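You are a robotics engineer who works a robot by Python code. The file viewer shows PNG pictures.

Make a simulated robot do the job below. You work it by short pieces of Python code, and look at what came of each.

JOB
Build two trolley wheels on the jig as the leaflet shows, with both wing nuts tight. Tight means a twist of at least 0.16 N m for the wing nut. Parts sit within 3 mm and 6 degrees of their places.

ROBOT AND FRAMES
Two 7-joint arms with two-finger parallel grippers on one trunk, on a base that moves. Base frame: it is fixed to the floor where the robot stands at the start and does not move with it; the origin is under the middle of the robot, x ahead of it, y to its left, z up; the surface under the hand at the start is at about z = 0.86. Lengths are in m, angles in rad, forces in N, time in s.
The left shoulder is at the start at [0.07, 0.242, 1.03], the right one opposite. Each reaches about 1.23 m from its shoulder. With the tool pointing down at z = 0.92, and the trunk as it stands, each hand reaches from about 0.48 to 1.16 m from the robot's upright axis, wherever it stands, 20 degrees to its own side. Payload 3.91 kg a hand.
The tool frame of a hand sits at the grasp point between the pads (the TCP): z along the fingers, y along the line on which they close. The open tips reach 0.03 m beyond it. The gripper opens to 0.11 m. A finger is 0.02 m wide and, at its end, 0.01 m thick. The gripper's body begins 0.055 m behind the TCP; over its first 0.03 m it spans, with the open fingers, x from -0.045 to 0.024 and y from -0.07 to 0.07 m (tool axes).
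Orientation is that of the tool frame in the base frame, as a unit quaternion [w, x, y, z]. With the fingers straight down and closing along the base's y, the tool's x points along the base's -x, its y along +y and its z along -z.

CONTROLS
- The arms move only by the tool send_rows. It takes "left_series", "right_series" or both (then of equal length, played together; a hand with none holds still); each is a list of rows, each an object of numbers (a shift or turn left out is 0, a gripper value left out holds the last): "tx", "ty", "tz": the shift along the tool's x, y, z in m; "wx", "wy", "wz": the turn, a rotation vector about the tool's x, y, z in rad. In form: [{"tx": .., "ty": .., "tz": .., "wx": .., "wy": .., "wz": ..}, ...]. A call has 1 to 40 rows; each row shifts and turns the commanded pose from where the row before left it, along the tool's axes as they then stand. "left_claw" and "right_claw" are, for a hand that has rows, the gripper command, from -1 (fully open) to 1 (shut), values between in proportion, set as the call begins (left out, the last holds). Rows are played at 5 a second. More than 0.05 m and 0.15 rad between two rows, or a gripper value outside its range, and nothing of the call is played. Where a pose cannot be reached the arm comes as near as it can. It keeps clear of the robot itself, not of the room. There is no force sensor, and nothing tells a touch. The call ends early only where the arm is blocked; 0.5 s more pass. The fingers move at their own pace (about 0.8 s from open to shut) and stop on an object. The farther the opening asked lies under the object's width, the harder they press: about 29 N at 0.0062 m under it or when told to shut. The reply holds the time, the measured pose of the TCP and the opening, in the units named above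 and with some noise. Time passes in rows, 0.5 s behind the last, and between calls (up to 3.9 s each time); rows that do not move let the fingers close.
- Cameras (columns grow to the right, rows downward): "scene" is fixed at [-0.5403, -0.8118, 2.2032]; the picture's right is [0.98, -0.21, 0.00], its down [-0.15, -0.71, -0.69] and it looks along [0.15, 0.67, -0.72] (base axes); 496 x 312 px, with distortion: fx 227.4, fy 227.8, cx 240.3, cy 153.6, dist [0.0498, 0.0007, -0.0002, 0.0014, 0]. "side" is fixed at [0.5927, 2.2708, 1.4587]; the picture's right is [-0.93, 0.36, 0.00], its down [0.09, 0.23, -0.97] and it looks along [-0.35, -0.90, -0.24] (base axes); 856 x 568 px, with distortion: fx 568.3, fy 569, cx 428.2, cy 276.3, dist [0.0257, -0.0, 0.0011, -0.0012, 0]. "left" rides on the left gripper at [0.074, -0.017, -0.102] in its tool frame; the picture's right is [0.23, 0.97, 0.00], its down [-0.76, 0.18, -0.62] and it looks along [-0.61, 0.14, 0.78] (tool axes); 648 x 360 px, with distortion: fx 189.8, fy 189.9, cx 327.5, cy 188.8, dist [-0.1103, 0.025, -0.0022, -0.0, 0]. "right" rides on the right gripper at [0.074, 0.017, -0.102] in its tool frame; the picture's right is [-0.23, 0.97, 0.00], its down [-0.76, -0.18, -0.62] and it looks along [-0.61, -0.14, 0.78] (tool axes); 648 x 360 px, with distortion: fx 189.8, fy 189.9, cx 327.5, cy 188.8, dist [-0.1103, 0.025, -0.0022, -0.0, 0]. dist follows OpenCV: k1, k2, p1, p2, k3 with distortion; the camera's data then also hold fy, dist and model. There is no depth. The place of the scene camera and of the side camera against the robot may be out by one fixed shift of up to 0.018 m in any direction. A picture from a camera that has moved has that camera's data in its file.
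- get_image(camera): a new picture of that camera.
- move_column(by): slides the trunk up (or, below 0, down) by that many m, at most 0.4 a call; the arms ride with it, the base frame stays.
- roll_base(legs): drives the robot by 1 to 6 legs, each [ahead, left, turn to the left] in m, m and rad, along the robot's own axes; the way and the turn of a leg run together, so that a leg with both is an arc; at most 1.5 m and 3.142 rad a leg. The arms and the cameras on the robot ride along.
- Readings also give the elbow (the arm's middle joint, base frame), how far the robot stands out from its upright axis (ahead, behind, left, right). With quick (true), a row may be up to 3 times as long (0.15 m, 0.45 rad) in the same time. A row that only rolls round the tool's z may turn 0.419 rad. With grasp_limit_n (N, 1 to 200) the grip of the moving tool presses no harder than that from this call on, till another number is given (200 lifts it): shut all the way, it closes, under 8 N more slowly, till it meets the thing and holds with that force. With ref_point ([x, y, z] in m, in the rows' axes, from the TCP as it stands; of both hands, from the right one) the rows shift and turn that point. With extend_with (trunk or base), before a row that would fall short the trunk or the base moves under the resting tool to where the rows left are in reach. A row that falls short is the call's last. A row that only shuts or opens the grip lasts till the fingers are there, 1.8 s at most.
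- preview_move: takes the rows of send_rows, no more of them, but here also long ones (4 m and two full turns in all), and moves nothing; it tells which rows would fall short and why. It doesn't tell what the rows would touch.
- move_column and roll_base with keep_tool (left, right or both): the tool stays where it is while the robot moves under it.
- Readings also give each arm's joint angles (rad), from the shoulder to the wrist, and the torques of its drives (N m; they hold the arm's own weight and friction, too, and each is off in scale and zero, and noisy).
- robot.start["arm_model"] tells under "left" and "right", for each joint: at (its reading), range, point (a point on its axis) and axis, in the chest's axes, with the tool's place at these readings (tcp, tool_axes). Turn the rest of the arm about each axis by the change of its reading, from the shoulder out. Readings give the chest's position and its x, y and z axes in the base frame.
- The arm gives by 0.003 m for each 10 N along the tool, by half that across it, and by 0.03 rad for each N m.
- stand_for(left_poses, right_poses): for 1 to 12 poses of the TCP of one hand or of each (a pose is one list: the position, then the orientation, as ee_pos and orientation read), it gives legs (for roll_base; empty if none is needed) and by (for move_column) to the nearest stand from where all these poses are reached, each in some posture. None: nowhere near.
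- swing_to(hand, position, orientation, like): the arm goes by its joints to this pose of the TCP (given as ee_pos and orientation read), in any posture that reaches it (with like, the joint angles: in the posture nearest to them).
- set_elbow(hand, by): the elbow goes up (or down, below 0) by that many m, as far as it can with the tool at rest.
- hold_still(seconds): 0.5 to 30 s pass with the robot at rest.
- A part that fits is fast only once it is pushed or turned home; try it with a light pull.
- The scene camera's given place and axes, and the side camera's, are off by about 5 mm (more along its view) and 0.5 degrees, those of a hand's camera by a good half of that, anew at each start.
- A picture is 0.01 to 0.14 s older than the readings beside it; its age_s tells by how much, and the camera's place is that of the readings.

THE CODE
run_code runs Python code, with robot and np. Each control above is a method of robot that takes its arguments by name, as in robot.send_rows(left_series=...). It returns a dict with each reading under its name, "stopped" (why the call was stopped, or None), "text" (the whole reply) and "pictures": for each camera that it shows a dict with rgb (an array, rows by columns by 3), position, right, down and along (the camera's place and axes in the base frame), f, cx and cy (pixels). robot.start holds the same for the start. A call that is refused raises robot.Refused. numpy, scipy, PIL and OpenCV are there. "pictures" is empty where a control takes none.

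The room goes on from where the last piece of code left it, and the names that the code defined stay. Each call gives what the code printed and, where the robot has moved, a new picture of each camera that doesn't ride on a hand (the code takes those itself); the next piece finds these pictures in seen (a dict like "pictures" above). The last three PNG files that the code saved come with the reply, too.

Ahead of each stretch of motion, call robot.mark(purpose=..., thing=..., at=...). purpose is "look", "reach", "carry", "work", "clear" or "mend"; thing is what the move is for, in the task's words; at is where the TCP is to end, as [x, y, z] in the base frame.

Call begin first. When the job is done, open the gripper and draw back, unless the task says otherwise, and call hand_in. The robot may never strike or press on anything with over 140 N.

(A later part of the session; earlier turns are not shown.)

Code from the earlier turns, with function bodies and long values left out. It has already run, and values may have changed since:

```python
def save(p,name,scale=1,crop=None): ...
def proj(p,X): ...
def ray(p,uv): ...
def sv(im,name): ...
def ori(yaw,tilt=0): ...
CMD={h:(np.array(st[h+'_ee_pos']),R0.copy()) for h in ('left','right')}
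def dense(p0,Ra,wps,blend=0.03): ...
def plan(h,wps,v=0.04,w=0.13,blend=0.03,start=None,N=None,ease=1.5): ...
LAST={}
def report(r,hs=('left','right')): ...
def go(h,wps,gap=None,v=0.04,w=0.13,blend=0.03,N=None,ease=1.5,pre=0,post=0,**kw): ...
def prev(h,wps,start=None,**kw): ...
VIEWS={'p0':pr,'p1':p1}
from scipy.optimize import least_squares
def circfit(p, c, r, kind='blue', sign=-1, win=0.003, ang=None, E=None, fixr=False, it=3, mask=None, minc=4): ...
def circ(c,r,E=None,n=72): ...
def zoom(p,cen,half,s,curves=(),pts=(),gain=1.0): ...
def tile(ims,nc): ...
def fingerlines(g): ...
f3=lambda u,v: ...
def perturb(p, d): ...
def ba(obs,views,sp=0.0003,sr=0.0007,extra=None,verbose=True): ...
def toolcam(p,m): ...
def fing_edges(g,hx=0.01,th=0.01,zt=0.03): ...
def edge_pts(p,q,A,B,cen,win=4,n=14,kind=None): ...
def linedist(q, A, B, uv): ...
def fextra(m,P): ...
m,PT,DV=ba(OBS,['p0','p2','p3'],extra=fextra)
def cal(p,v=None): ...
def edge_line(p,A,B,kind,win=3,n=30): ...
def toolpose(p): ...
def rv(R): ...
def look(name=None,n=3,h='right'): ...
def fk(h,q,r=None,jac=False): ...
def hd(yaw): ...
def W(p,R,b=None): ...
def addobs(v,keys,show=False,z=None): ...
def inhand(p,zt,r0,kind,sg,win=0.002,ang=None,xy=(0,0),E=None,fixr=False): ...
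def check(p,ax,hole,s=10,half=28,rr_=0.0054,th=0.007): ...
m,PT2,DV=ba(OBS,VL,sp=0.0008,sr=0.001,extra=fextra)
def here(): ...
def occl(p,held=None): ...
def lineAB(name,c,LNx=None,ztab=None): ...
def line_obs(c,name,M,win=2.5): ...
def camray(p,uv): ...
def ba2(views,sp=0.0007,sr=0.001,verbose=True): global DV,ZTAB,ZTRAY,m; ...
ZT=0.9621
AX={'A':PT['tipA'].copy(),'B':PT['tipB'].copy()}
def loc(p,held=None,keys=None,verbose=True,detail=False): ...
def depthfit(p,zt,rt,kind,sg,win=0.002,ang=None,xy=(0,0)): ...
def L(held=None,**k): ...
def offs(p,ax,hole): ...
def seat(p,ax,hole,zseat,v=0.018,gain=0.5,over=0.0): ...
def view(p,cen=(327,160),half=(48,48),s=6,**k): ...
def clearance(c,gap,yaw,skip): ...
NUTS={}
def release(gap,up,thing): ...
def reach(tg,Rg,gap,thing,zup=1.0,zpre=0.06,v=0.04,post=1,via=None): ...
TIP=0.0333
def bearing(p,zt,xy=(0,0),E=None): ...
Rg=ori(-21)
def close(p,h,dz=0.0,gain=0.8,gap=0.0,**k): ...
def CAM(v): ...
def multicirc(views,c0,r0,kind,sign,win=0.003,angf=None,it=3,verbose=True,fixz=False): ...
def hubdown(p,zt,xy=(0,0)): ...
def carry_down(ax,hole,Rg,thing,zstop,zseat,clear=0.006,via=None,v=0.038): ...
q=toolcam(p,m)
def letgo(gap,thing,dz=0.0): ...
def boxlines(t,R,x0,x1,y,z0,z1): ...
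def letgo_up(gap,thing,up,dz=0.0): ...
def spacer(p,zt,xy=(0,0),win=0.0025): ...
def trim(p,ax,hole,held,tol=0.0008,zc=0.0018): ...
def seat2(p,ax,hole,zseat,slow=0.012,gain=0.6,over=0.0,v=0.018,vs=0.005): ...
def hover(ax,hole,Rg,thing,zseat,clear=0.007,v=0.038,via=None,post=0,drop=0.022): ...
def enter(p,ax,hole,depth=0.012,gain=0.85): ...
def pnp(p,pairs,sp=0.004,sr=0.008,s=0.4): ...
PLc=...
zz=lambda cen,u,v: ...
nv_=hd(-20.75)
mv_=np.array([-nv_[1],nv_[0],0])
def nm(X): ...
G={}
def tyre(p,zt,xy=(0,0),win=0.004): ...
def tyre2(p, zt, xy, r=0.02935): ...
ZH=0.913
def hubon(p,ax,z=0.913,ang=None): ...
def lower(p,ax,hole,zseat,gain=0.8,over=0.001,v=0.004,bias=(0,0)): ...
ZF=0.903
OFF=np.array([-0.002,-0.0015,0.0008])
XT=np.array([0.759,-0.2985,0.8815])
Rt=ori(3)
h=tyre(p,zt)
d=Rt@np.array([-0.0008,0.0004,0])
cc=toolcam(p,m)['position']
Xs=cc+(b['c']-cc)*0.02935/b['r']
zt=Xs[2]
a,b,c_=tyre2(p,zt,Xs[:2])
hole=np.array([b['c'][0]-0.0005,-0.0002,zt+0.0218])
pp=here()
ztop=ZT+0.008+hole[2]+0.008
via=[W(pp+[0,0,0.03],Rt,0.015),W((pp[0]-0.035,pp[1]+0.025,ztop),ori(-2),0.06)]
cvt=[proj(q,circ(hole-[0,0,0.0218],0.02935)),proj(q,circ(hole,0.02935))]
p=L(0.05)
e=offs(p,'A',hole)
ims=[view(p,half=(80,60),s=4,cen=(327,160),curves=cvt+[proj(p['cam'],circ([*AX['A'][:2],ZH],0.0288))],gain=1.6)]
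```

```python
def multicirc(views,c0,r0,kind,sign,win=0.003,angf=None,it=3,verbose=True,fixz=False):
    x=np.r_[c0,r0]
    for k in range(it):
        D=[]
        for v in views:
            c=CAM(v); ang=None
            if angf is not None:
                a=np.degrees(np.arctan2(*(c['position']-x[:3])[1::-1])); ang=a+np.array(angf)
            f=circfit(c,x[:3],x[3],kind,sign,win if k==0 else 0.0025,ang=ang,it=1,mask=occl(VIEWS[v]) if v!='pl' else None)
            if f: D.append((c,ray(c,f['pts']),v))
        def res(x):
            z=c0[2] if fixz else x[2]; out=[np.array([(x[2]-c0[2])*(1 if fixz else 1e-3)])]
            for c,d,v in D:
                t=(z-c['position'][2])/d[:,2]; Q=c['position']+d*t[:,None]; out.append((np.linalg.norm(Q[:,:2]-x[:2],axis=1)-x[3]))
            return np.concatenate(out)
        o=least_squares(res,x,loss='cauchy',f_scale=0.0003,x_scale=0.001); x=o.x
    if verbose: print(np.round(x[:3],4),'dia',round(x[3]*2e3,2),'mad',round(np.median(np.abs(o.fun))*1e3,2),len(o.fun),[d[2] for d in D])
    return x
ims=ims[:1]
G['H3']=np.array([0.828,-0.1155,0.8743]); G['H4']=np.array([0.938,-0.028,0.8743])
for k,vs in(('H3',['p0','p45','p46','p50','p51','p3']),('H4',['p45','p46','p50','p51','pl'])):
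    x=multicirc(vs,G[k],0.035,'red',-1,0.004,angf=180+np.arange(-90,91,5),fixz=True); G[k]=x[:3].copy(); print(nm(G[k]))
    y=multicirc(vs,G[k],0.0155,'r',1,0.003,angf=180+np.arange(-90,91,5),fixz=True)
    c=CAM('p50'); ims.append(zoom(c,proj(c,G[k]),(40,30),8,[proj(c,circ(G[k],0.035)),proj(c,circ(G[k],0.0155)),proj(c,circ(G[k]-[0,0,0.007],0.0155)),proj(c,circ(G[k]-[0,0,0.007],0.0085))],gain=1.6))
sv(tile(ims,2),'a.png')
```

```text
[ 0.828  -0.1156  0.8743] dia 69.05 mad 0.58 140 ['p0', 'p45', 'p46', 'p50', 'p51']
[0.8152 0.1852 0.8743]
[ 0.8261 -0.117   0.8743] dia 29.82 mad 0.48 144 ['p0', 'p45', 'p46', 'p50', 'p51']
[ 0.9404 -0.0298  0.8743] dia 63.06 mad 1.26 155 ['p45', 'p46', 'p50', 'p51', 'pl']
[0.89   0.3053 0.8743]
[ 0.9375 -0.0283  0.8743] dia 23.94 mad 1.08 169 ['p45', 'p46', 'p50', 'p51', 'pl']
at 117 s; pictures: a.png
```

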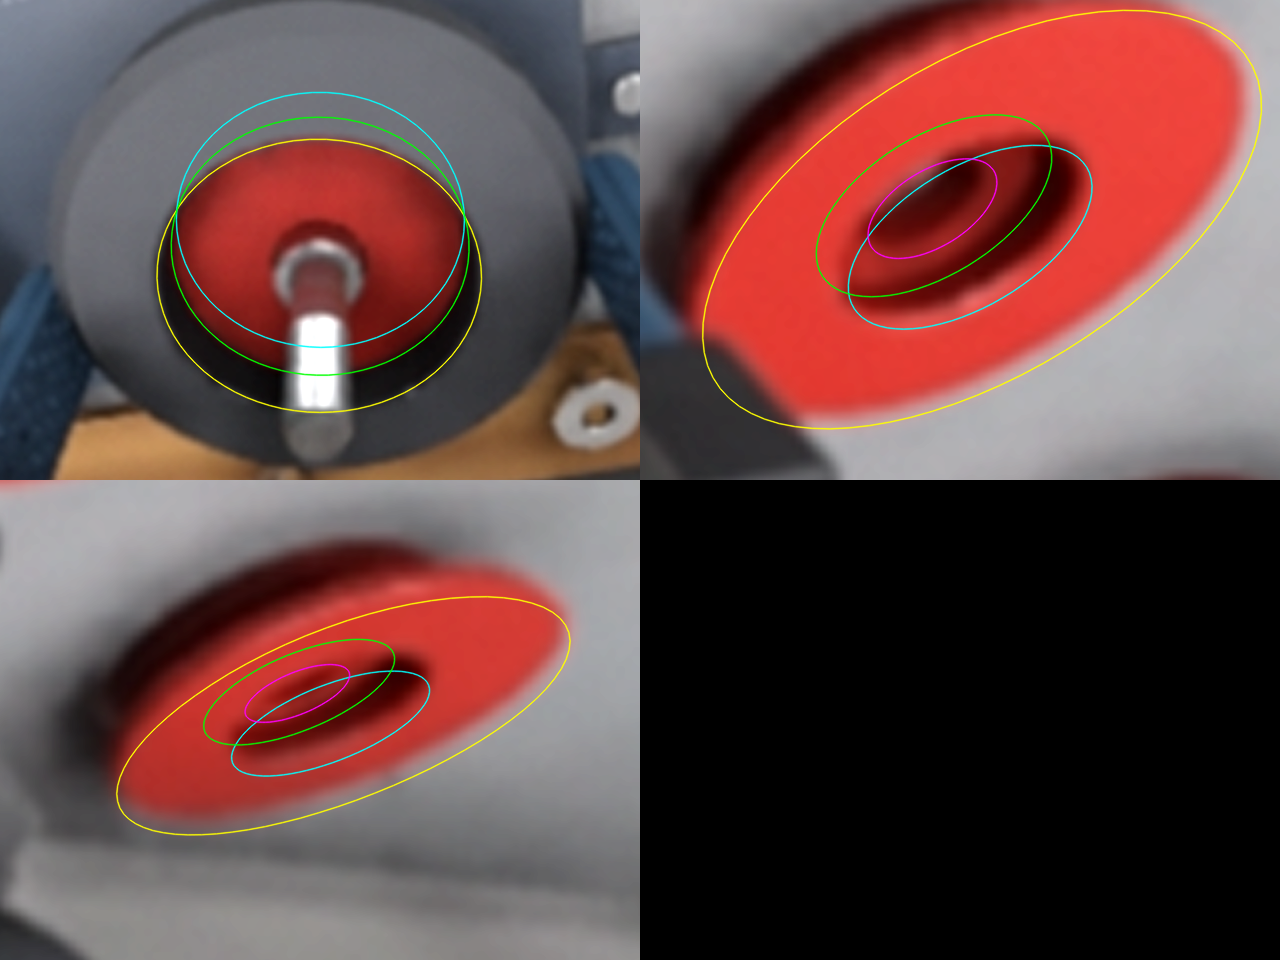

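```python
G['H3']=np.array([0.8267,-0.1165,0.8743]); G['H4']=np.array([0.9355,-0.028,0.8743])
def boxpts(x0,x1,y0,y1,z0,z1,n=0.008):
    g=[np.linspace(a,b,max(2,int((b-a)/n)+1)) for a,b in((x0,x1),(y0,y1),(z0,z1))]
    P=np.stack(np.meshgrid(*g,indexing='ij'),-1).reshape(-1,3)
    k=(np.isclose(P,[x0,y0,z0])|np.isclose(P,[x1,y1,z1])).any(1); return P[k]
def handpts(gap):
    S={'body':boxpts(-0.028,0.026,-0.07,0.07,-0.105,-0.055),'plug':boxpts(-0.047,-0.02,-0.03,0.03,-0.125,-0.063),'camera':boxpts(0.055,0.088,-0.005,0.04,-0.125,-0.094),'cam2':boxpts(0.04,0.1,-0.005,0.04,-0.135,-0.108)}
    S['flange']=np.vstack([circ([0,0,z],0.042,n=24) for z in np.arange(-0.15,-0.1,0.01)])
    S['wrist']=np.vstack([circ([0,0,-0.19+0.05*np.sin(a)],0.05*np.cos(a),n=24) for a in np.linspace(-1.4,1.4,11)])
    S['fingers']=np.vstack([boxpts(-0.01,0.01,*sorted((s*gap/2,s*(gap/2+0.01))),0,TIP,0.005) for s in(-1,1)]+[boxpts(-0.01,0.01,*sorted((s*gap/2,s*(gap/2+0.02))),-0.055,0) for s in(-1,1)])
    return S
def dbox(Q,lo,hi):
    d=np.maximum(np.array(lo)-Q,Q-np.array(hi)); return np.linalg.norm(np.maximum(d,0),axis=1)+np.minimum(d.max(1),0)
def dcyl(P,c,r,z0,z1):
    d=np.stack([np.linalg.norm(P[:,:2]-c[:2],axis=1)-r,np.maximum(z0-P[:,2],P[:,2]-z1)],1); return np.linalg.norm(np.maximum(d,0),axis=1)+np.minimum(d.max(1),0)
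def obst(P):
    Q=np.stack([P@nv_,P@mv_,P[:,2]],1); D={}
    D['shelf']=dbox(Q,[0.857,0.044,0.988],[0.96,0.497,0.999])
    Q2=Q.copy(); Q2[:,0]-=np.clip(Q[:,2]-1.0,0,0.3)*0.175; D['leaflet']=dbox(Q2,[0.86,0.072,0.998],[0.96,0.497,1.3])
    D['wall']=0.953-Q[:,0]; D['cans']=dbox(Q,[0.682,0.478,0.86],[0.785,0.63,1.019]); D['canbox']=dbox(Q,[0.665,0.456,0.86],[0.80,0.65,0.90])
    D['tray']=dbox(Q,[0.588,0.045,0.85],[0.748,0.442,0.8655]); D['table']=dbox(Q,[0.44,-0.2,0.82],[0.96,1.5,0.8597]); D['jig']=dbox(Q,[0.465,0.11,0.85],[0.575,0.38,0.8685])
    for a in 'AB': D['axle'+a]=dcyl(P,AX[a],0.005,0.86,ZT); D['tyre'+a]=dcyl(P,AX[a],0.05,0.903,0.925)
    for k in LEFT: D[k]=dcyl(P,*LEFT[k])
    return D
LEFT={k:(PT[k],r_,0.86,PT[k][2]) for k,r_ in(('B1',0.015),('B2',0.015),('D3',0.028),('D4',0.028),('W1',0.0135),('W2',0.0135))}
LEFT.update({k:(NUTS[k][0],0.023,0.86,0.891) for k in NUTS})
def clear(wps,gap,start=None,thr=0.03,**kw):
    p0,Ra=start or CMD['right']; pts,us,sl=dense(p0,Ra,wps,kw.get('blend',0.03)); S=handpts(gap); best={}
    for i in range(0,len(us),10):
        R=sl(us[i]).as_matrix(); t=pts[i]+OFF
        for n,P in S.items():
            for k,d in obst(t+P@R.T).items():
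                if d.min()<best.get(k,(thr,))[0]: best[k]=(d.min(),n,round(us[i],2))
    print({k:(round(float(v[0])*1e3,1),v[1],float(v[2])) for k,v in best.items()})
Rh=ori(-21,15)
def hubgrasp(X,R,xc,up): return X-[0,0,up]-R@np.array([xc,0,TIP])
tg=hubgrasp(G['H3'],Rh,0.003,0.005); pre=tg-Rh[:,2]*0.022; pp=here()+[0,0,0.003]
wp=[W((pp[0],pp[1],1.012),Rg,0.03),W(tg-Rh[:,2]*0.085,Rh,0.045),W(pre,Rh)]
print(tg); clear(wp+[W(tg,Rh)],0.086,start=(CMD['right'][0]+[0,0,0.045],Rg)); prev('right',wp+[W(tg,Rh)]);
```

```text
[ 0.82135908 -0.11444981  0.90224179]
{'tyreA': (25.0, 'fingers', 0.0), 'shelf': (21.8, 'plug', 3.65), 'leaflet': (27.3, 'plug', 3.3), 'table': (7.8, 'fingers', 4.0)}
13 every row is in reach
at 117 s; pictures: scene, side
```

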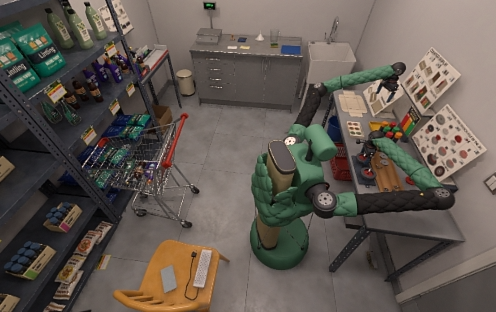

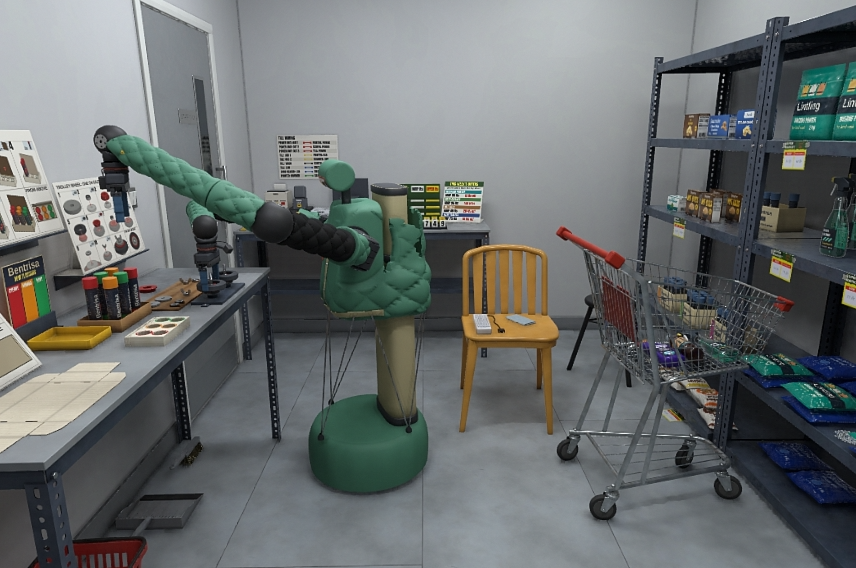

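```python
letgo_up(0.11,'tyre',0.035,0.002)
robot.mark(purpose='reach',thing='hub half, flange up (step 6)',at=np.round(tg,4).tolist())
go('right',wp,gap=0.086,v=0.04,ease=2.5)
p=L(); save(p,'b.png',2)
def hubup(c,X,fixr=False):
    a=np.degrees(np.arctan2(*(X-c['position'])[1::-1]))
    f=circfit(c,X,0.035,'red',-1,0.004,ang=a+np.arange(-95,96,5),fixr=fixr); g=circfit(c,f['c'],0.0155,'r',1,0.002)
    print(' flange',np.round(f['c'],4),round(f['r']*2e3,2),round(f['mad']*1e3,2),f['n'],' recess',np.round(g['c'],4),round(g['r']*2e3,2),round(g['mad']*1e3,2)); return f,g
f,g=hubup(p['cam'],G['H3']); c=p['cam']
sv(zoom(c,proj(c,g['c']),(60,45),10,[proj(c,circ(g['c'],0.035)),proj(c,circ(g['c'],0.0155)),proj(c,circ(g['c']-[0,0,0.007],0.0155)),proj(c,circ(g['c']-[0,0,0.007],0.0085)),proj(c,circ(g['c']-[0,0,0.004],0.035))],gain=1.5),'a.png')
```

```text
right t 118.3 pos [0.5995 0.114  0.9717] err mm [-0.9  0.4 -0.8] rot deg [-0.11  0.02  0.02] gap 0.1098 q [1.854, 0.344, -1.592, 1.96, -1.304, 1.539, -1.166] tq [41.48, -0.84, 17.88, -3.71, -0.01, -0.08, 0.0]
right t 121.2 pos [ 0.8154 -0.1117  0.9218] err mm [-2.6 -0.8 -0.9] rot deg [-0.13  0.18  0.17] gap 0.0859 q [1.808, 0.632, -1.717, 1.785, -1.653, 1.508, -1.628] tq [46.49, -4.89, 19.93, -2.02, -0.37, -0.16, 0.07]
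p54 tool [ 0.8161 -0.1129  0.9242] -cmd [-1.98 -1.95  1.46] [-0.23  0.33  0.15]
 loc [] [] dv [0. 0. 0. 0. 0. 0.] rms None tool [ 0.8161 -0.1129  0.9242] -cmd [-1.98 -1.95  1.46]
 flange [ 0.8299 -0.1179  0.8743] 70.13 0.1 39  recess [ 0.8295 -0.1176  0.8743] 30.78 0.18
at 121 s; pictures: scene, side, b.png, a.png
```

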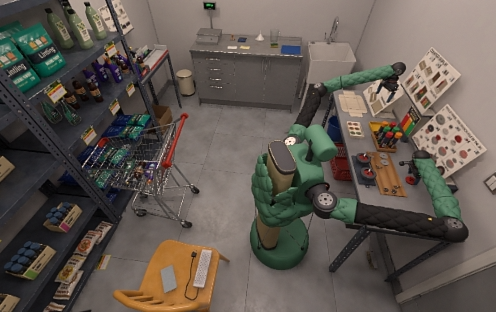

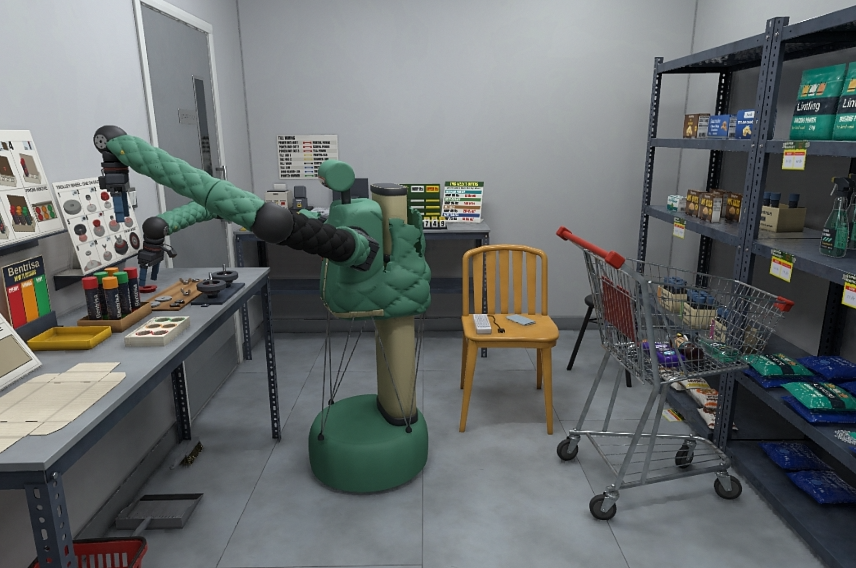

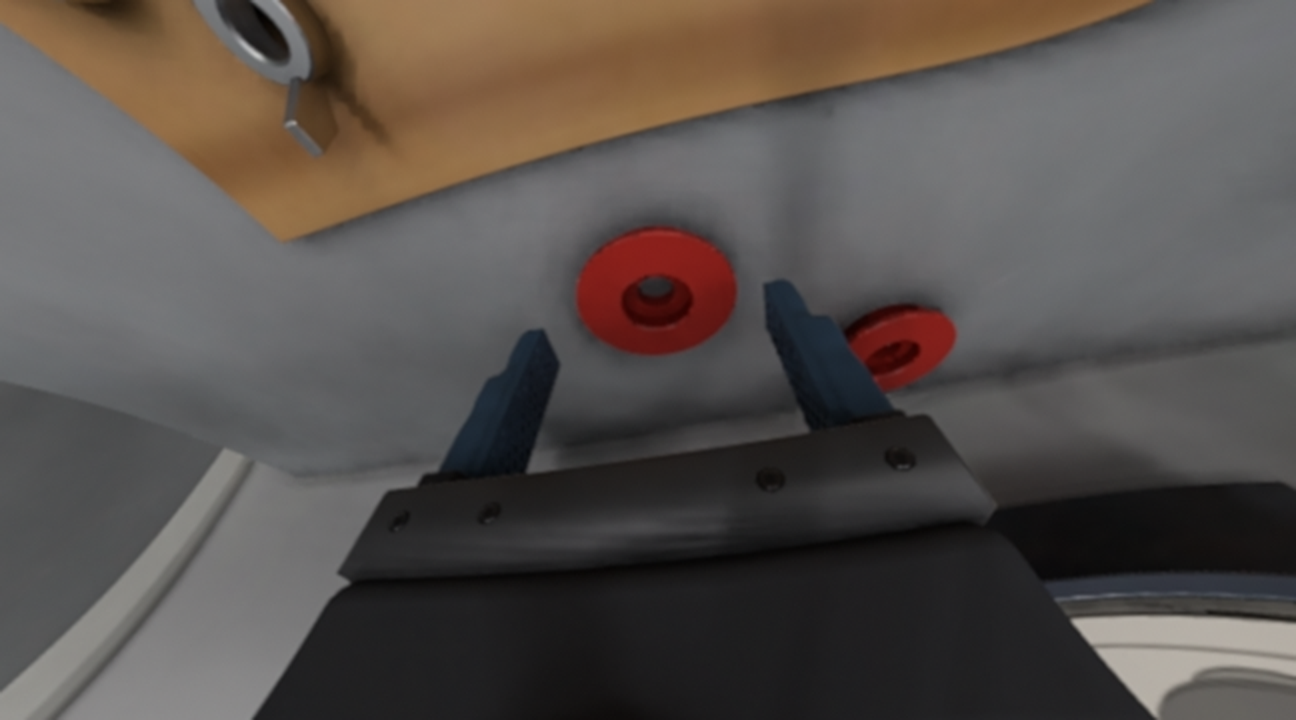

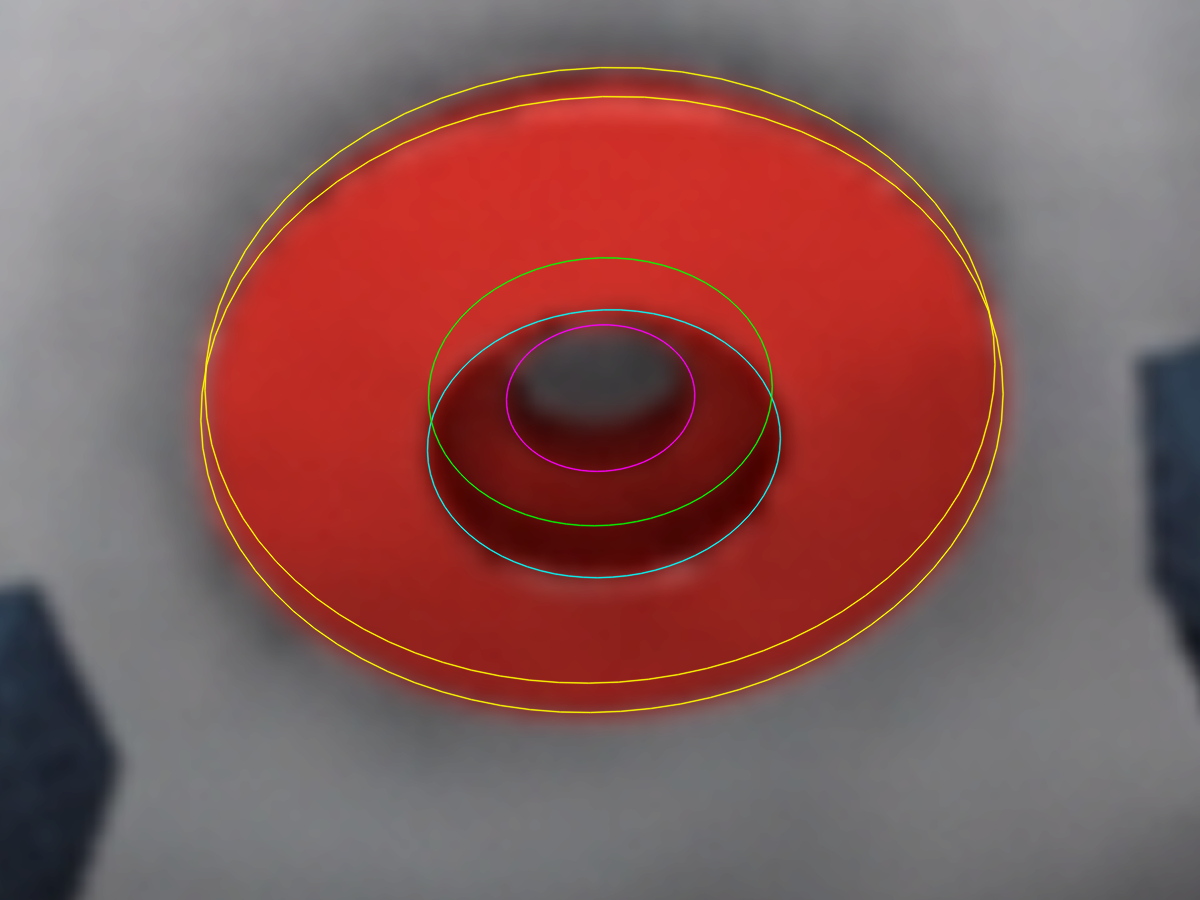

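```python
X3=np.array([0.8296,-0.1177,0.8744]); t,R=p['tool']
f4=circfit(p['cam'],G['H4']+[0.002,0,0],0.035,'red',-1,0.006,mask=occl(p),fixr=True); print('H4',f4['c'],f4['n'],f4['mad'])
d=hubgrasp(X3,R,0.003,0.005)-t; print(d)
go('right',[(CMD['right'][0]+d,Rh)],v=0.01,post=1)
p=L(); t,R=p['tool']; c=p['cam']
def flange(p,X,verbose=True,E=None,lo=-95,hi=96):
    # flange's top centre in the tool frame, depth from its 70 mm width
    t,R=p['tool']; c=p['cam']; a=np.degrees(np.arctan2(*(X-c['position'])[1::-1]))
    f=circfit(c,X,0.035,'red',-1,0.003,ang=a+np.arange(lo,hi,4),mask=occl(p) if 0 else None); g=circfit(c,f['c'],0.0154,'r',1,0.002)
    Xs=c['position']+(f['c']-c['position'])*0.035/f['r']; Xg=c['position']+(g['c']-c['position'])*0.035/f['r']
    print(' flange',np.round(f['c'],4),round(f['r']*2e3,2),round(f['mad']*1e3,2),f['n'],'recess',np.round(g['c'],4),round(g['r']*2e3,2),'| in tool',np.round(R.T@(f['c']-t)*1e3,2),'by size',np.round(R.T@(Xs-t)*1e3,2),np.round(R.T@(Xg-t)*1e3,2))
    return R.T@((Xs+Xg)/2-t)
hu=flange(p,X3); print('wanted',np.round(R.T@(X3-hubgrasp(X3,R,0.003,0.005))*1e3,2))
sv(view(p,half=(75,50),s=8,gain=1.5),'a.png')
```

```text
H4 [ 0.93708575 -0.03163636  0.8743    ] 26 0.0005380027465390347
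[ 0.00838164 -0.00267289 -0.02178719]
right t 122.4 pos [ 0.825  -0.116   0.9006] err mm [-1.4 -2.4 -0.3] rot deg [-0.13  0.18  0.17] gap 0.0859 q [1.794, 0.63, -1.744, 1.77, -1.669, 1.477, -1.637] tq [45.46, -4.47, 18.92, -2.41, -0.13, -0.05, 0.1]
p55 tool [ 0.825  -0.1155  0.9004] -cmd [-1.46 -1.94 -0.5 ] [-0.13  0.36  0.21]
 loc [] ['tF', 'tR'] dv [ 0.2 -0.6  0.   0.1  0.1  0.1] rms 0.15 tool [ 0.8248 -0.1152  0.8999] -cmd [-1.62 -1.59 -1.  ]
 flange [ 0.8279 -0.1154  0.8744] 68.98 0.18 48 recess [ 0.8276 -0.1153  0.8744] 30.25 | in tool [ 3.63  0.96 25.41] by size [ 2.58  0.7  27.25] [ 2.83  0.75 27.18]
wanted [ 1.730e+00 -2.000e-02  2.846e+01]
at 122 s; pictures: scene, side, a.png
```

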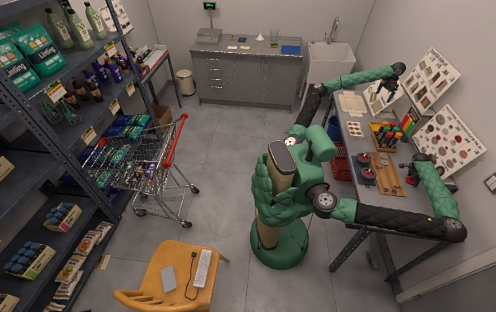

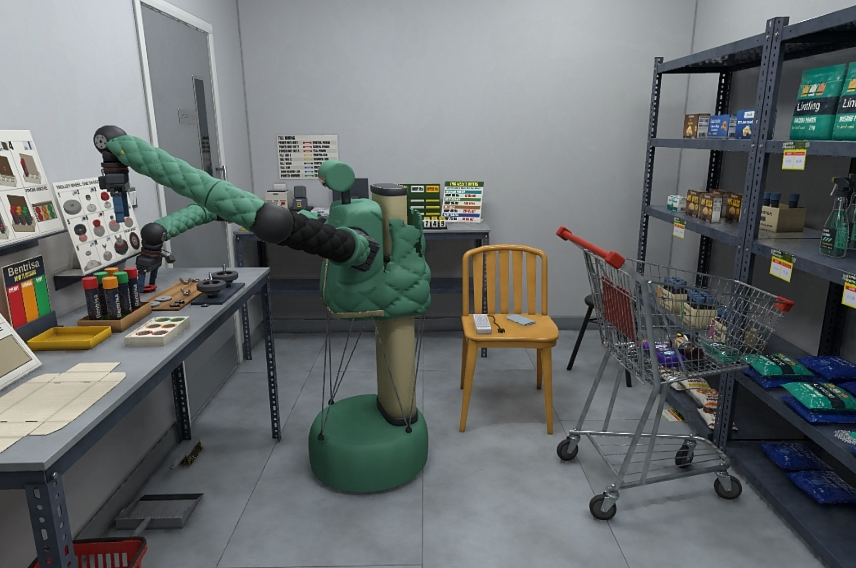

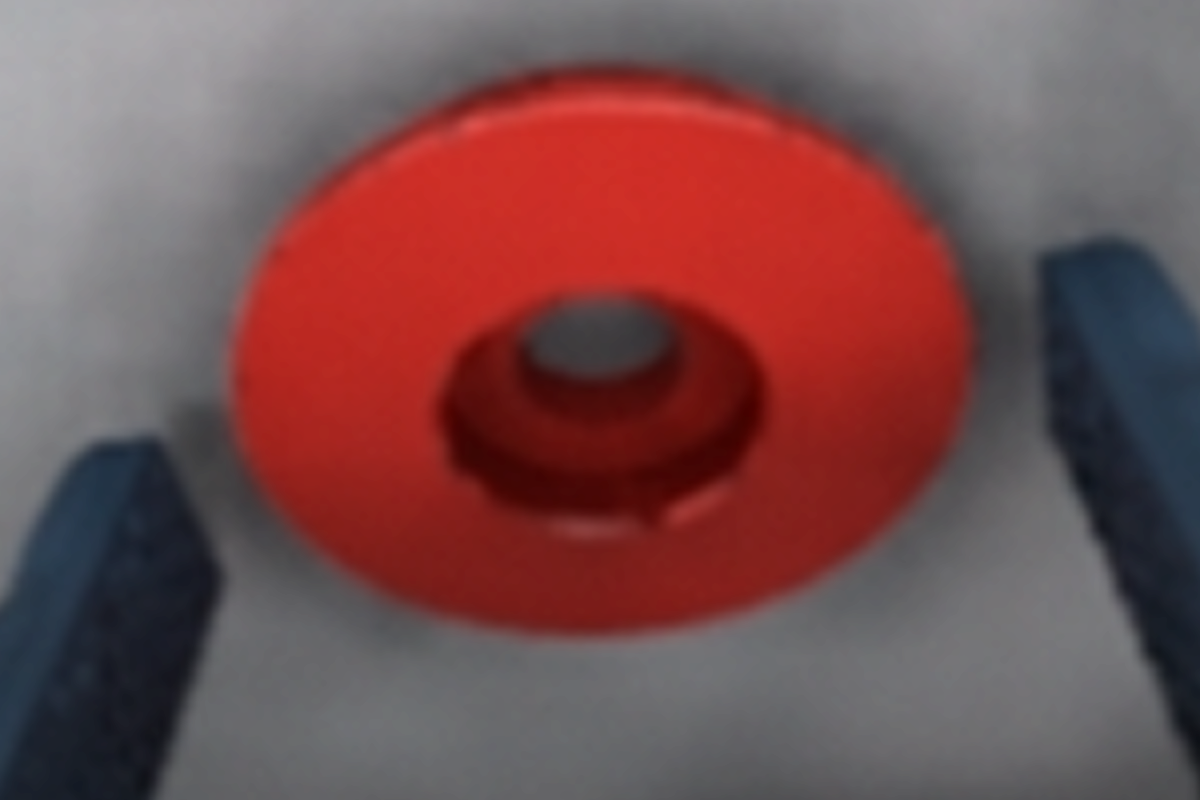

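```python
close(p,(0,0),gain=0)
p=L(0.035); t,R=p['tool']; hu=flange(p,X3-[0.0017,-0.002,0]); Rgrasp=R.copy()
sv(view(p,half=(75,50),s=8,gain=1.5),'a.png')
```

```text
right t 123.6 pos [ 0.8243 -0.1148  0.899 ] err mm [-2.1 -1.2 -1.9] rot deg [-0.09 -0.06  0.41] gap 0.0672 q [1.794, 0.632, -1.742, 1.775, -1.676, 1.473, -1.632] tq [45.36, -4.2, 18.8, -2.35, -0.27, -0.09, 0.0]
p56 tool [ 0.8244 -0.115   0.901 ] -cmd [-1.99 -1.45  0.08] [0.01 0.02 0.2 ]
 loc [] [] dv [0. 0. 0. 0. 0. 0.] rms None tool [ 0.8244 -0.115   0.901 ] -cmd [-1.99 -1.45  0.08]
 flange [ 0.8288 -0.1171  0.8744] 69.85 0.18 48 recess [ 0.8285 -0.1169  0.8744] 30.6 | in tool [ 2.22 -0.4  26.93] by size [ 2.07 -0.44 27.19] [ 2.39 -0.36 27.11]
at 124 s; pictures: scene, side, a.png
```

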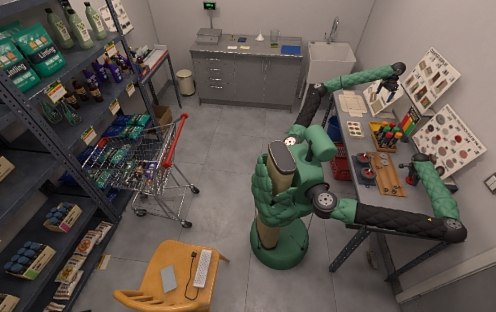

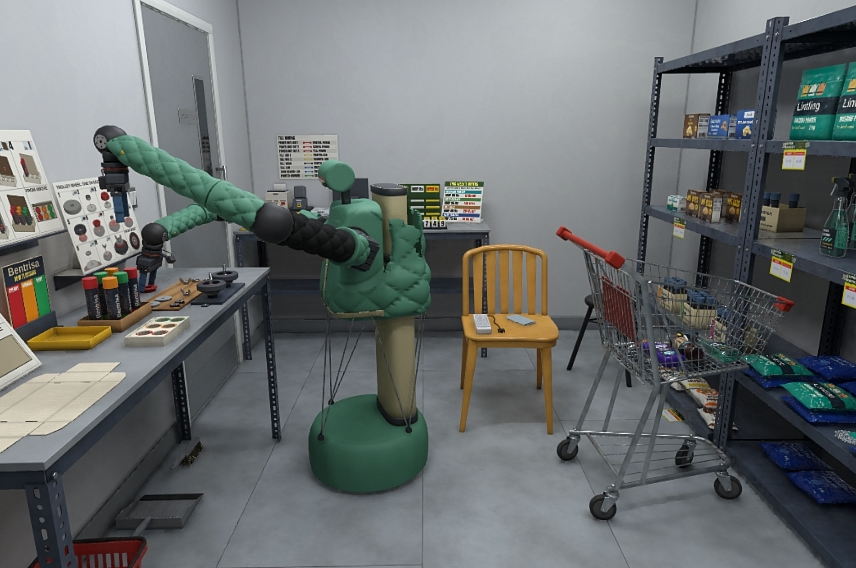

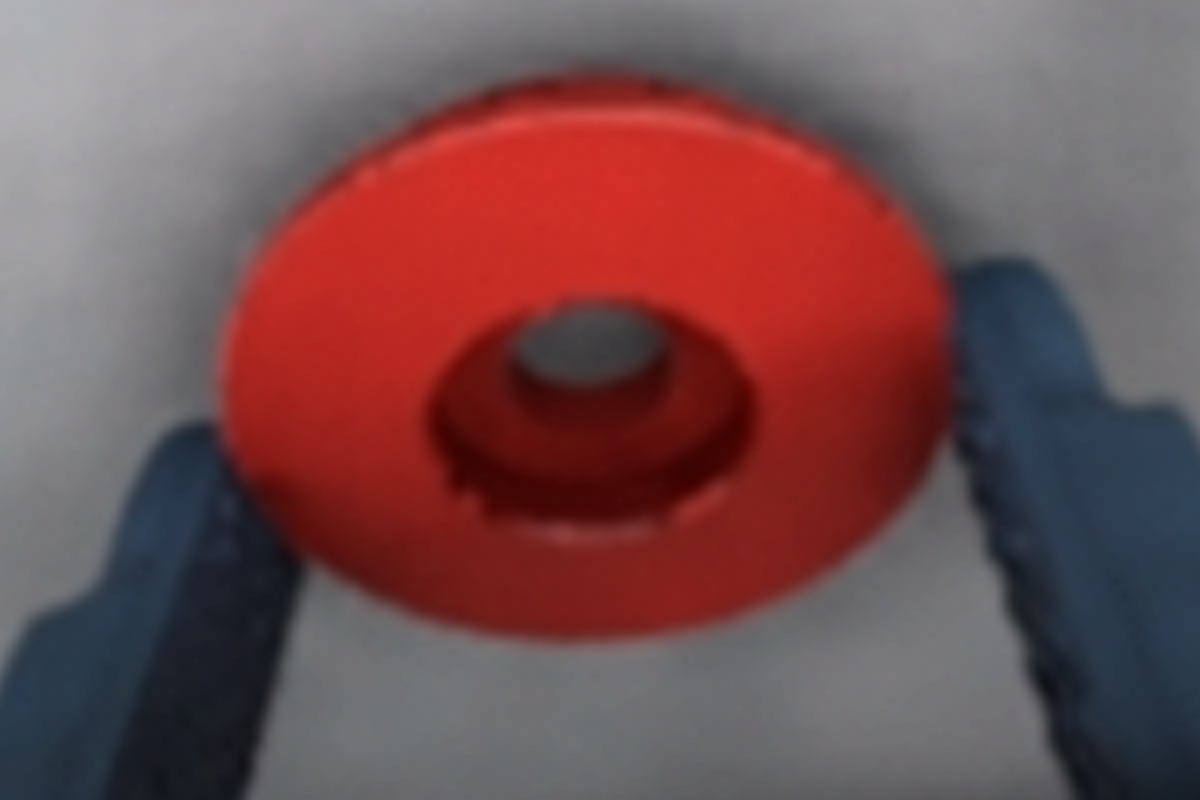

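```python
top_t=np.array([0.0024,-0.00035,0.0268]); down_t=Rh.T@np.array([0,0,-1.]); hole=top_t+0.0145*down_t
OFF=np.array([-0.002,-0.0015,0.0003])
pp=here(); ztop=ZT+0.007+0.022+(-(Rh@hole)[2])
via=[W(pp+[0,0,0.018]-0.004*nv_,Rh,0.012),W(np.r_[(pp-0.07*nv_)[:2],ztop],Rh,0.06)]
clear(via,0.07)
hover('B',hole,Rh,'hub half onto the right axle',0.9135,via=via)
p=L(0.035); t,R=p['tool']; hu=flange(p,t+R@top_t); e=offs(p,'B',hole); c=p['cam']
save(p,'b.png',2)
sv(view(p,half=(75,75),s=7,cen=(327,135),gain=1.4,curves=[proj(c,circ(t+R@top_t,0.035)),proj(c,circ(t+R@top_t,0.0154)),proj(c,circ([*AX['B'][:2],0.925],0.02935)),proj(c,circ(AX['B'],0.004))]),'a.png')
```

```text
{'shelf': (18.7, 'plug', 0.5), 'leaflet': (24.2, 'plug', 0.5), 'table': (6.8, 'fingers', 0.0)}
right t 127.0 pos [ 0.5436 -0.0215  1.0086] err mm [-1.8 -2.1 -1.2] rot deg [-0.04  0.16  0.3 ] gap 0.0672 q [1.979, 0.576, -1.595, 2.269, -1.419, 1.623, -1.101] tq [35.98, -4.63, 15.11, -5.42, -0.26, -0.02, 0.04]
p57 tool [ 0.5435 -0.0215  1.0098] -cmd [-1.94 -2.18  0.  ] [0.   0.16 0.21]
 loc ['tipA'] ['jN', 'tN', 'tL', 'jR'] dv [-0.8 -0.5 -0.7  0.5 -0.2 -0.1] rms 0.33 tool [ 0.5422 -0.0217  1.0097] -cmd [-3.19 -2.38 -0.06]
 flange [ 0.5462 -0.024   0.9832] 69.64 0.26 48 recess [ 0.5465 -0.0235  0.9832] 30.64 | in tool [ 2.43 -0.66 26.79] by size [ 2.05 -0.76 27.45] [ 1.95 -0.22 27.48]
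 hole - axle mm [-1.31 -0.86  6.62]
at 127 s; pictures: scene, side, b.png, a.png
```

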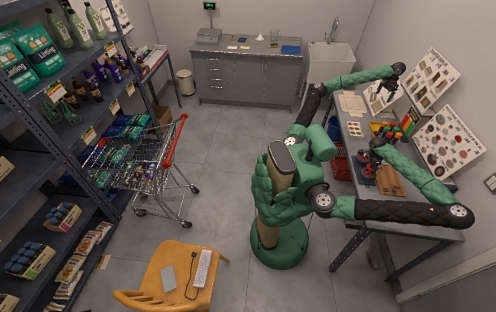

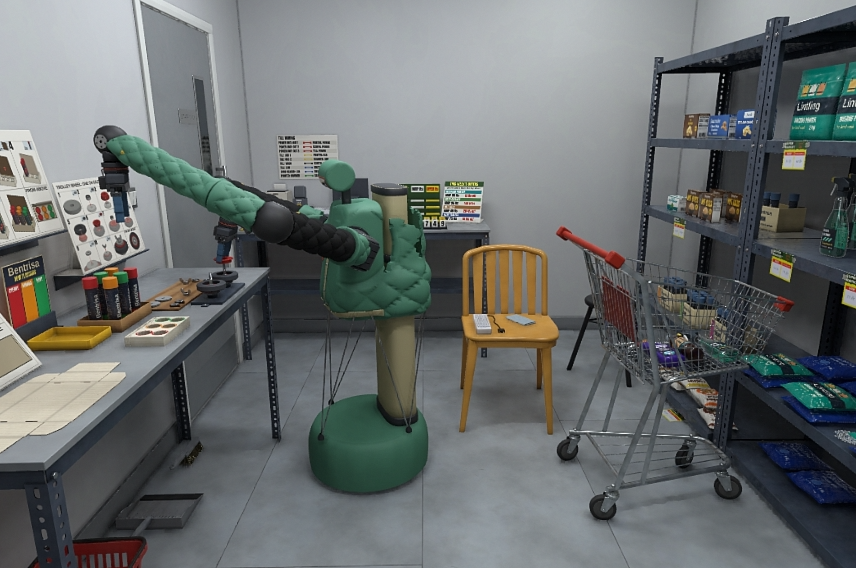

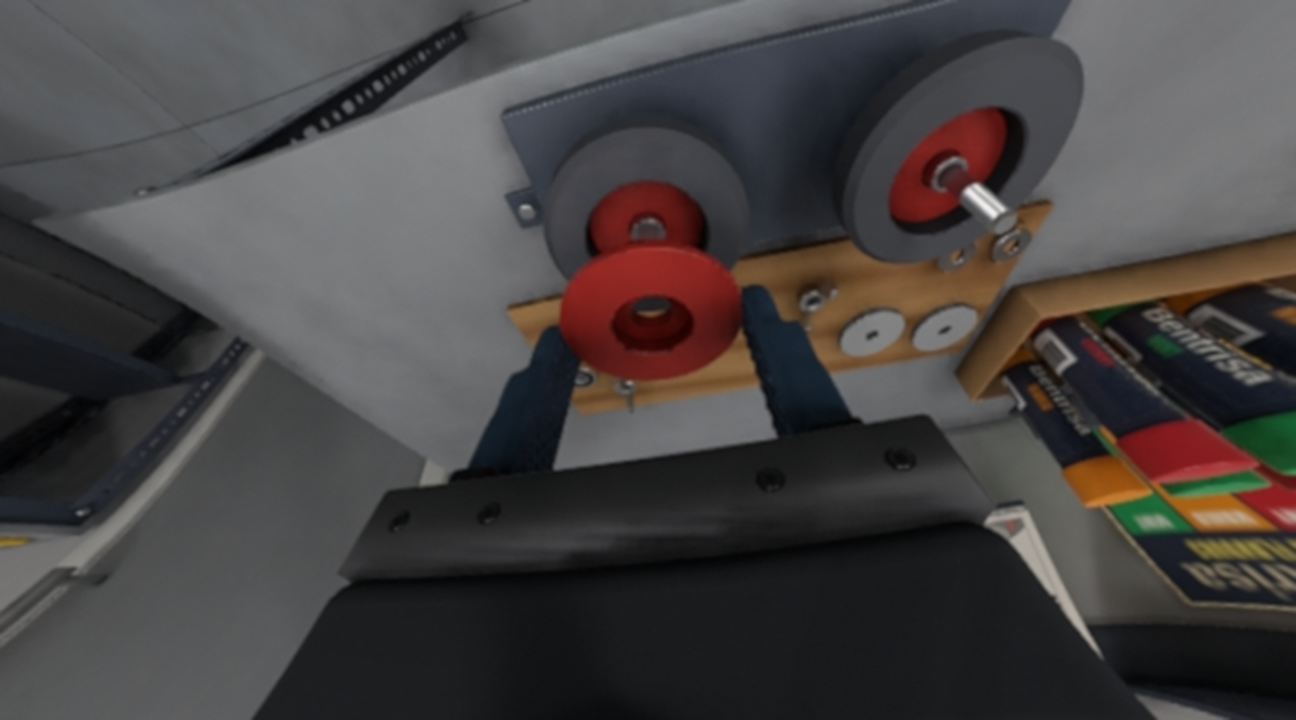

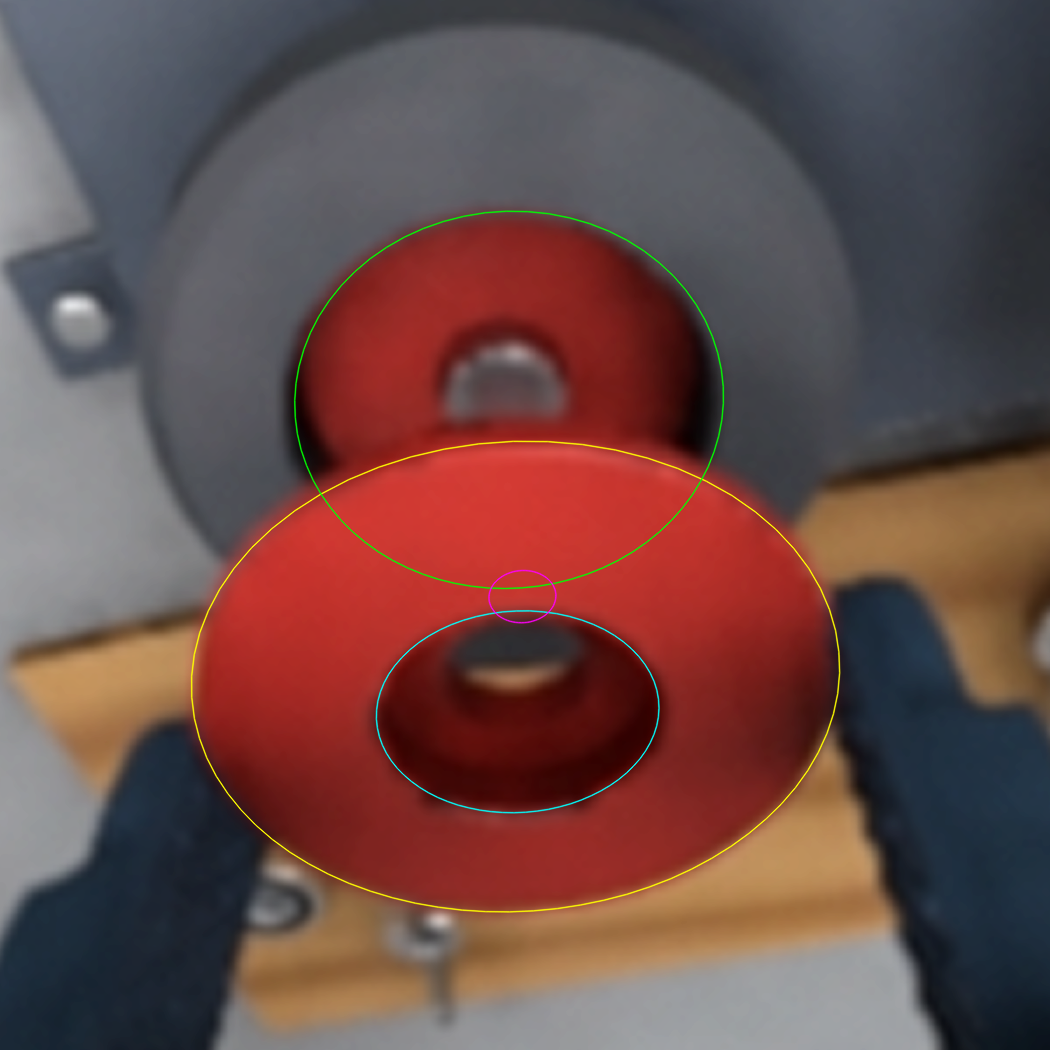

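```python
ZY=0.925
def tyreon(c,ax,ang,mask=None):
    g=circfit(c,[*AX[ax][:2],ZY],0.02935,'red',-1,0.003,ang=ang[0],mask=mask,fixr=True)
    h_=circfit(c,[*AX[ax][:2],ZY],0.02935,'green',1,0.003,ang=ang[1],mask=mask,fixr=True)
    for f in(g,h_):
        if f: print(' bore',ax,np.round((f['c']-AX[ax])[:2]*1e3,2),f['n'],round(f['mad']*1e3,2))
    return h_
fB=tyreon(c,'B',(159+np.arange(-50,51,5),159+np.arange(-105,106,5)))
fA=tyreon(c,'A',(200+np.arange(-50,51,5),np.arange(0,360,5)))
for v in('p52','p53'): tyreon(CAM(v),'B',(110+np.arange(-50,51,5),np.arange(0,360,5)),occl(VIEWS[v]))
```

```text
bore B [-0.07 -1.2 ] 21 0.06
 bore B [-0.58 -0.96] 42 0.12
 bore A [-0.82 -1.1 ] 21 0.11
 bore A [-1.19 -1.  ] 68 0.36
 bore B [ 0.58 -0.35] 21 0.19
 bore B [ 0.   -0.83] 56 0.33
 bore B [0.31 0.72] 21 0.22
 bore B [0.17 0.57] 54 0.48
at 127 s; pictures: none, as the robot has not moved
```

```python
def descend(dxy,dz,v=0.014,ease=2):
    c0,R=CMD['right']; c1=c0+[dxy[0],dxy[1],0]
    r1,e1=plan('right',[(c1+[0,0,-min(0.003,-dz*0.2)],R)],N=1,ease=0)
    r2,e2=plan('right',[(c1+[0,0,dz],R)],v=v,ease=ease,start=e1)
    r=robot.send_rows(right_series=r1+r2); CMD['right']=e2; report(r,('right',)); return r
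descend((0.0007,0.0),(ZY+0.004)-(ZT+e[2]))
p=L(0.035); t,R=p['tool']; e=offs(p,'B',hole); c=p['cam']; print('bottom',ZT+e[2])
def tyreout(c,ax,ang,z=0.906):
    f=circfit(c,[*AX[ax][:2],z],0.0498,'gray',0,0.003,ang=ang); return f
fB=tyreon(c,'B',(159+np.arange(-40,41,5),159+np.arange(-60,61,5)))
fA=tyreon(c,'A',(200+np.arange(-50,51,5),np.arange(0,360,5)))
sv(view(p,half=(85,75),s=7,cen=(327,150),gain=1.4,curves=[proj(c,circ(t+R@top_t,0.035)),proj(c,circ(t+R@hole,0.0288)),proj(c,circ([*AX['B'][:2],0.925],0.02935)),proj(c,circ(AX['B'],0.004)),proj(c,circ([*AX['B'][:2],0.9225],0.05))]),'a.png')
```

```text
right t 128.5 pos [ 0.5448 -0.0208  0.969 ] err mm [-1.3 -1.4 -1.1] rot deg [-0.01  0.29  0.31] gap 0.0672 q [1.937, 0.571, -1.641, 2.292, -1.489, 1.592, -1.075] tq [37.03, -4.17, 16.04, -5.13, -0.26, 0.04, 0.2]
p58 tool [ 0.5442 -0.0209  0.9694] -cmd [-1.9  -1.54 -0.71] [-0.05  0.27  0.21]
 loc ['tipA'] ['jN', 'tL', 'tF', 'jR'] dv [-0.  -0.2 -0.8 -0.1  0.1 -0.1] rms 0.28 tool [ 0.5435 -0.0205  0.9697] -cmd [-2.57 -1.15 -0.39]
 hole - axle mm [ -0.05   0.32 -33.43]
bottom 0.9286720120390827
 bore B [ 2.78 -1.28] 17 0.51
 bore B [-0.63 -1.06] 25 0.16
 bore A [-1.01 -1.01] 21 0.06
 bore A [-1.03 -0.82] 67 0.47
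at 129 s; pictures: scene, side, a.png
```

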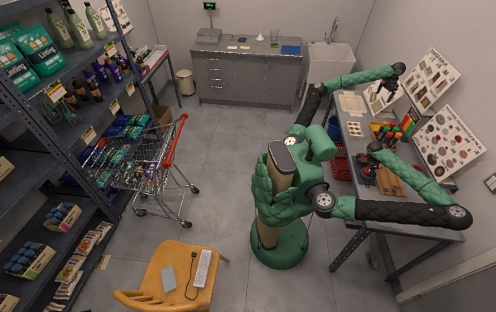

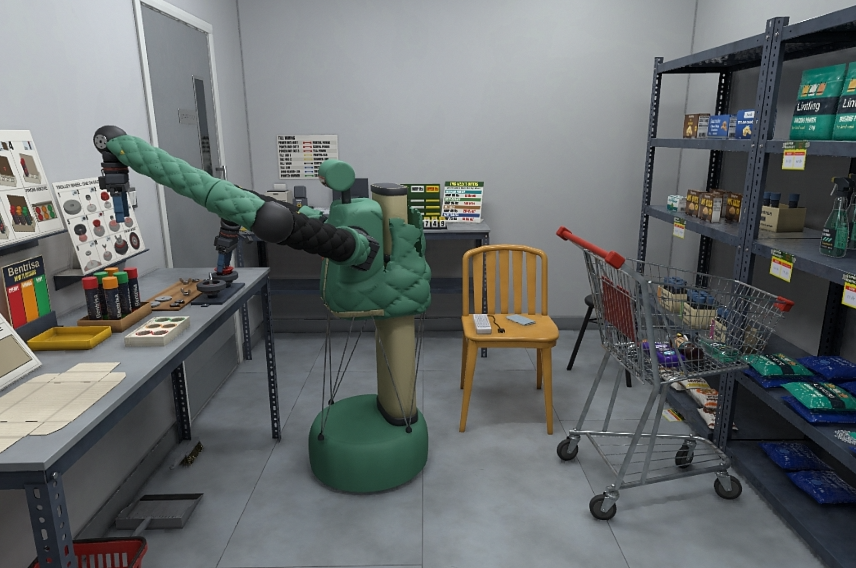

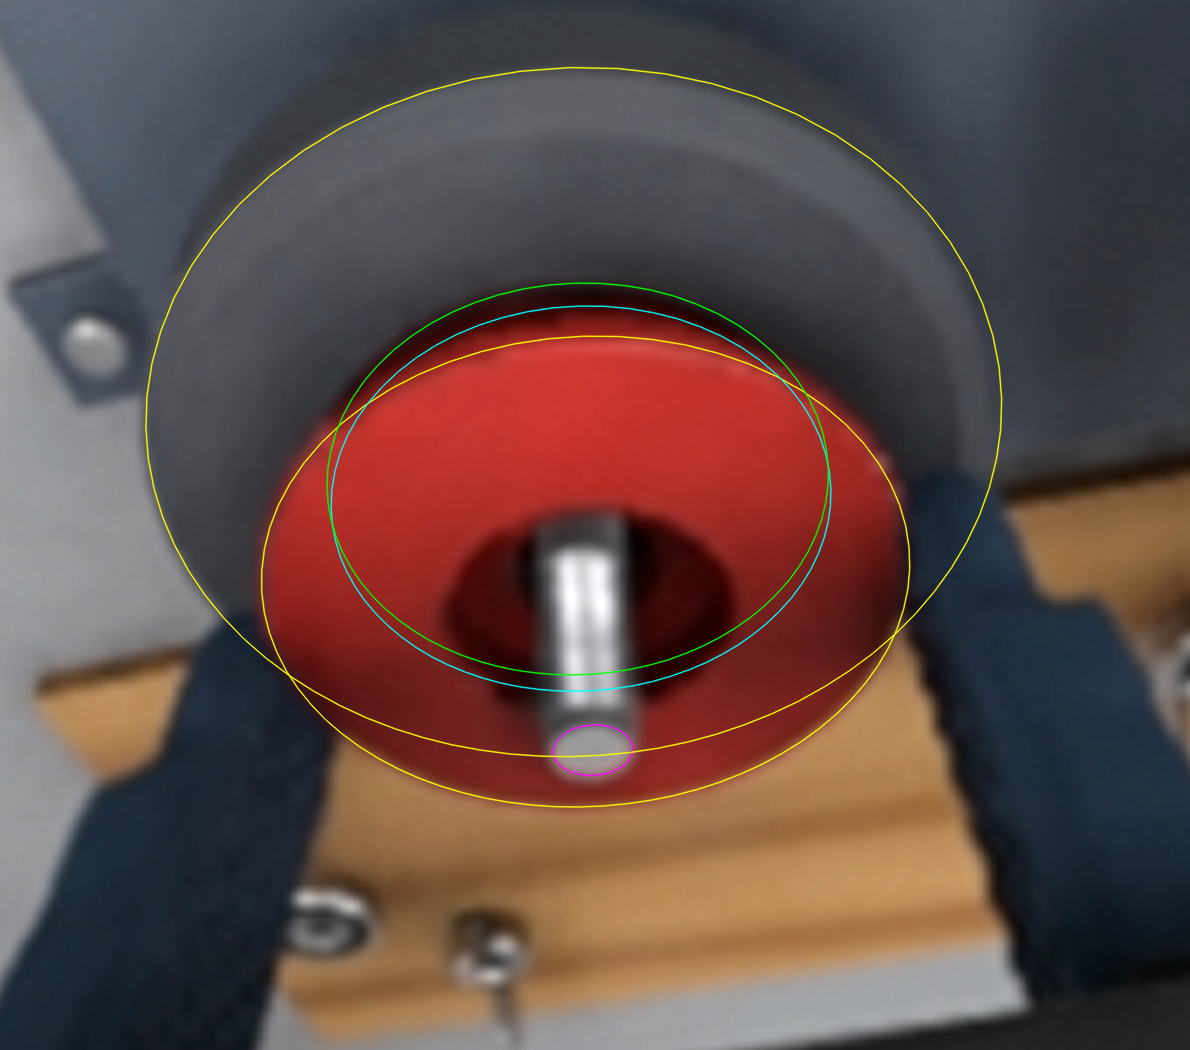

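```python
descend((-0.0002,-0.0007),0.9190-(ZT+e[2]),v=0.003,ease=1)
p=L(0.035); t,R=p['tool']; e=offs(p,'B',hole); c=p['cam']; print('bottom',ZT+e[2])
sv(view(p,half=(85,75),s=6,cen=(327,150),gain=1.4,curves=[proj(c,circ(t+R@top_t,0.035)),proj(c,circ(t+R@hole,0.0288)),proj(c,circ([*AX['B'][:2],0.925],0.02935)),proj(c,circ(AX['B'],0.004))]),'a.png')
```

```text
right t 129.7 pos [ 0.5456 -0.0224  0.9596] err mm [-0.3 -2.3 -0.8] rot deg [-0.04  0.16  0.3 ] gap 0.0672 q [1.927, 0.571, -1.649, 2.297, -1.506, 1.587, -1.07] tq [36.37, -4.18, 15.02, -4.26, -0.32, -0.09, 0.14]
p59 tool [ 0.5446 -0.0215  0.9615] -cmd [-1.3 -1.4  1.1] [-0.04  0.25  0.17]
 loc ['tipA'] ['jN', 'tL', 'jR'] dv [-0.7 -0.9  0.1  0.3 -0.1  0.1] rms 0.31 tool [ 0.5438 -0.0217  0.9606] -cmd [-2.1  -1.64  0.24]
 hole - axle mm [  0.22  -0.85 -42.47]
bottom 0.919627143353782
at 130 s; pictures: scene, side, a.png
```

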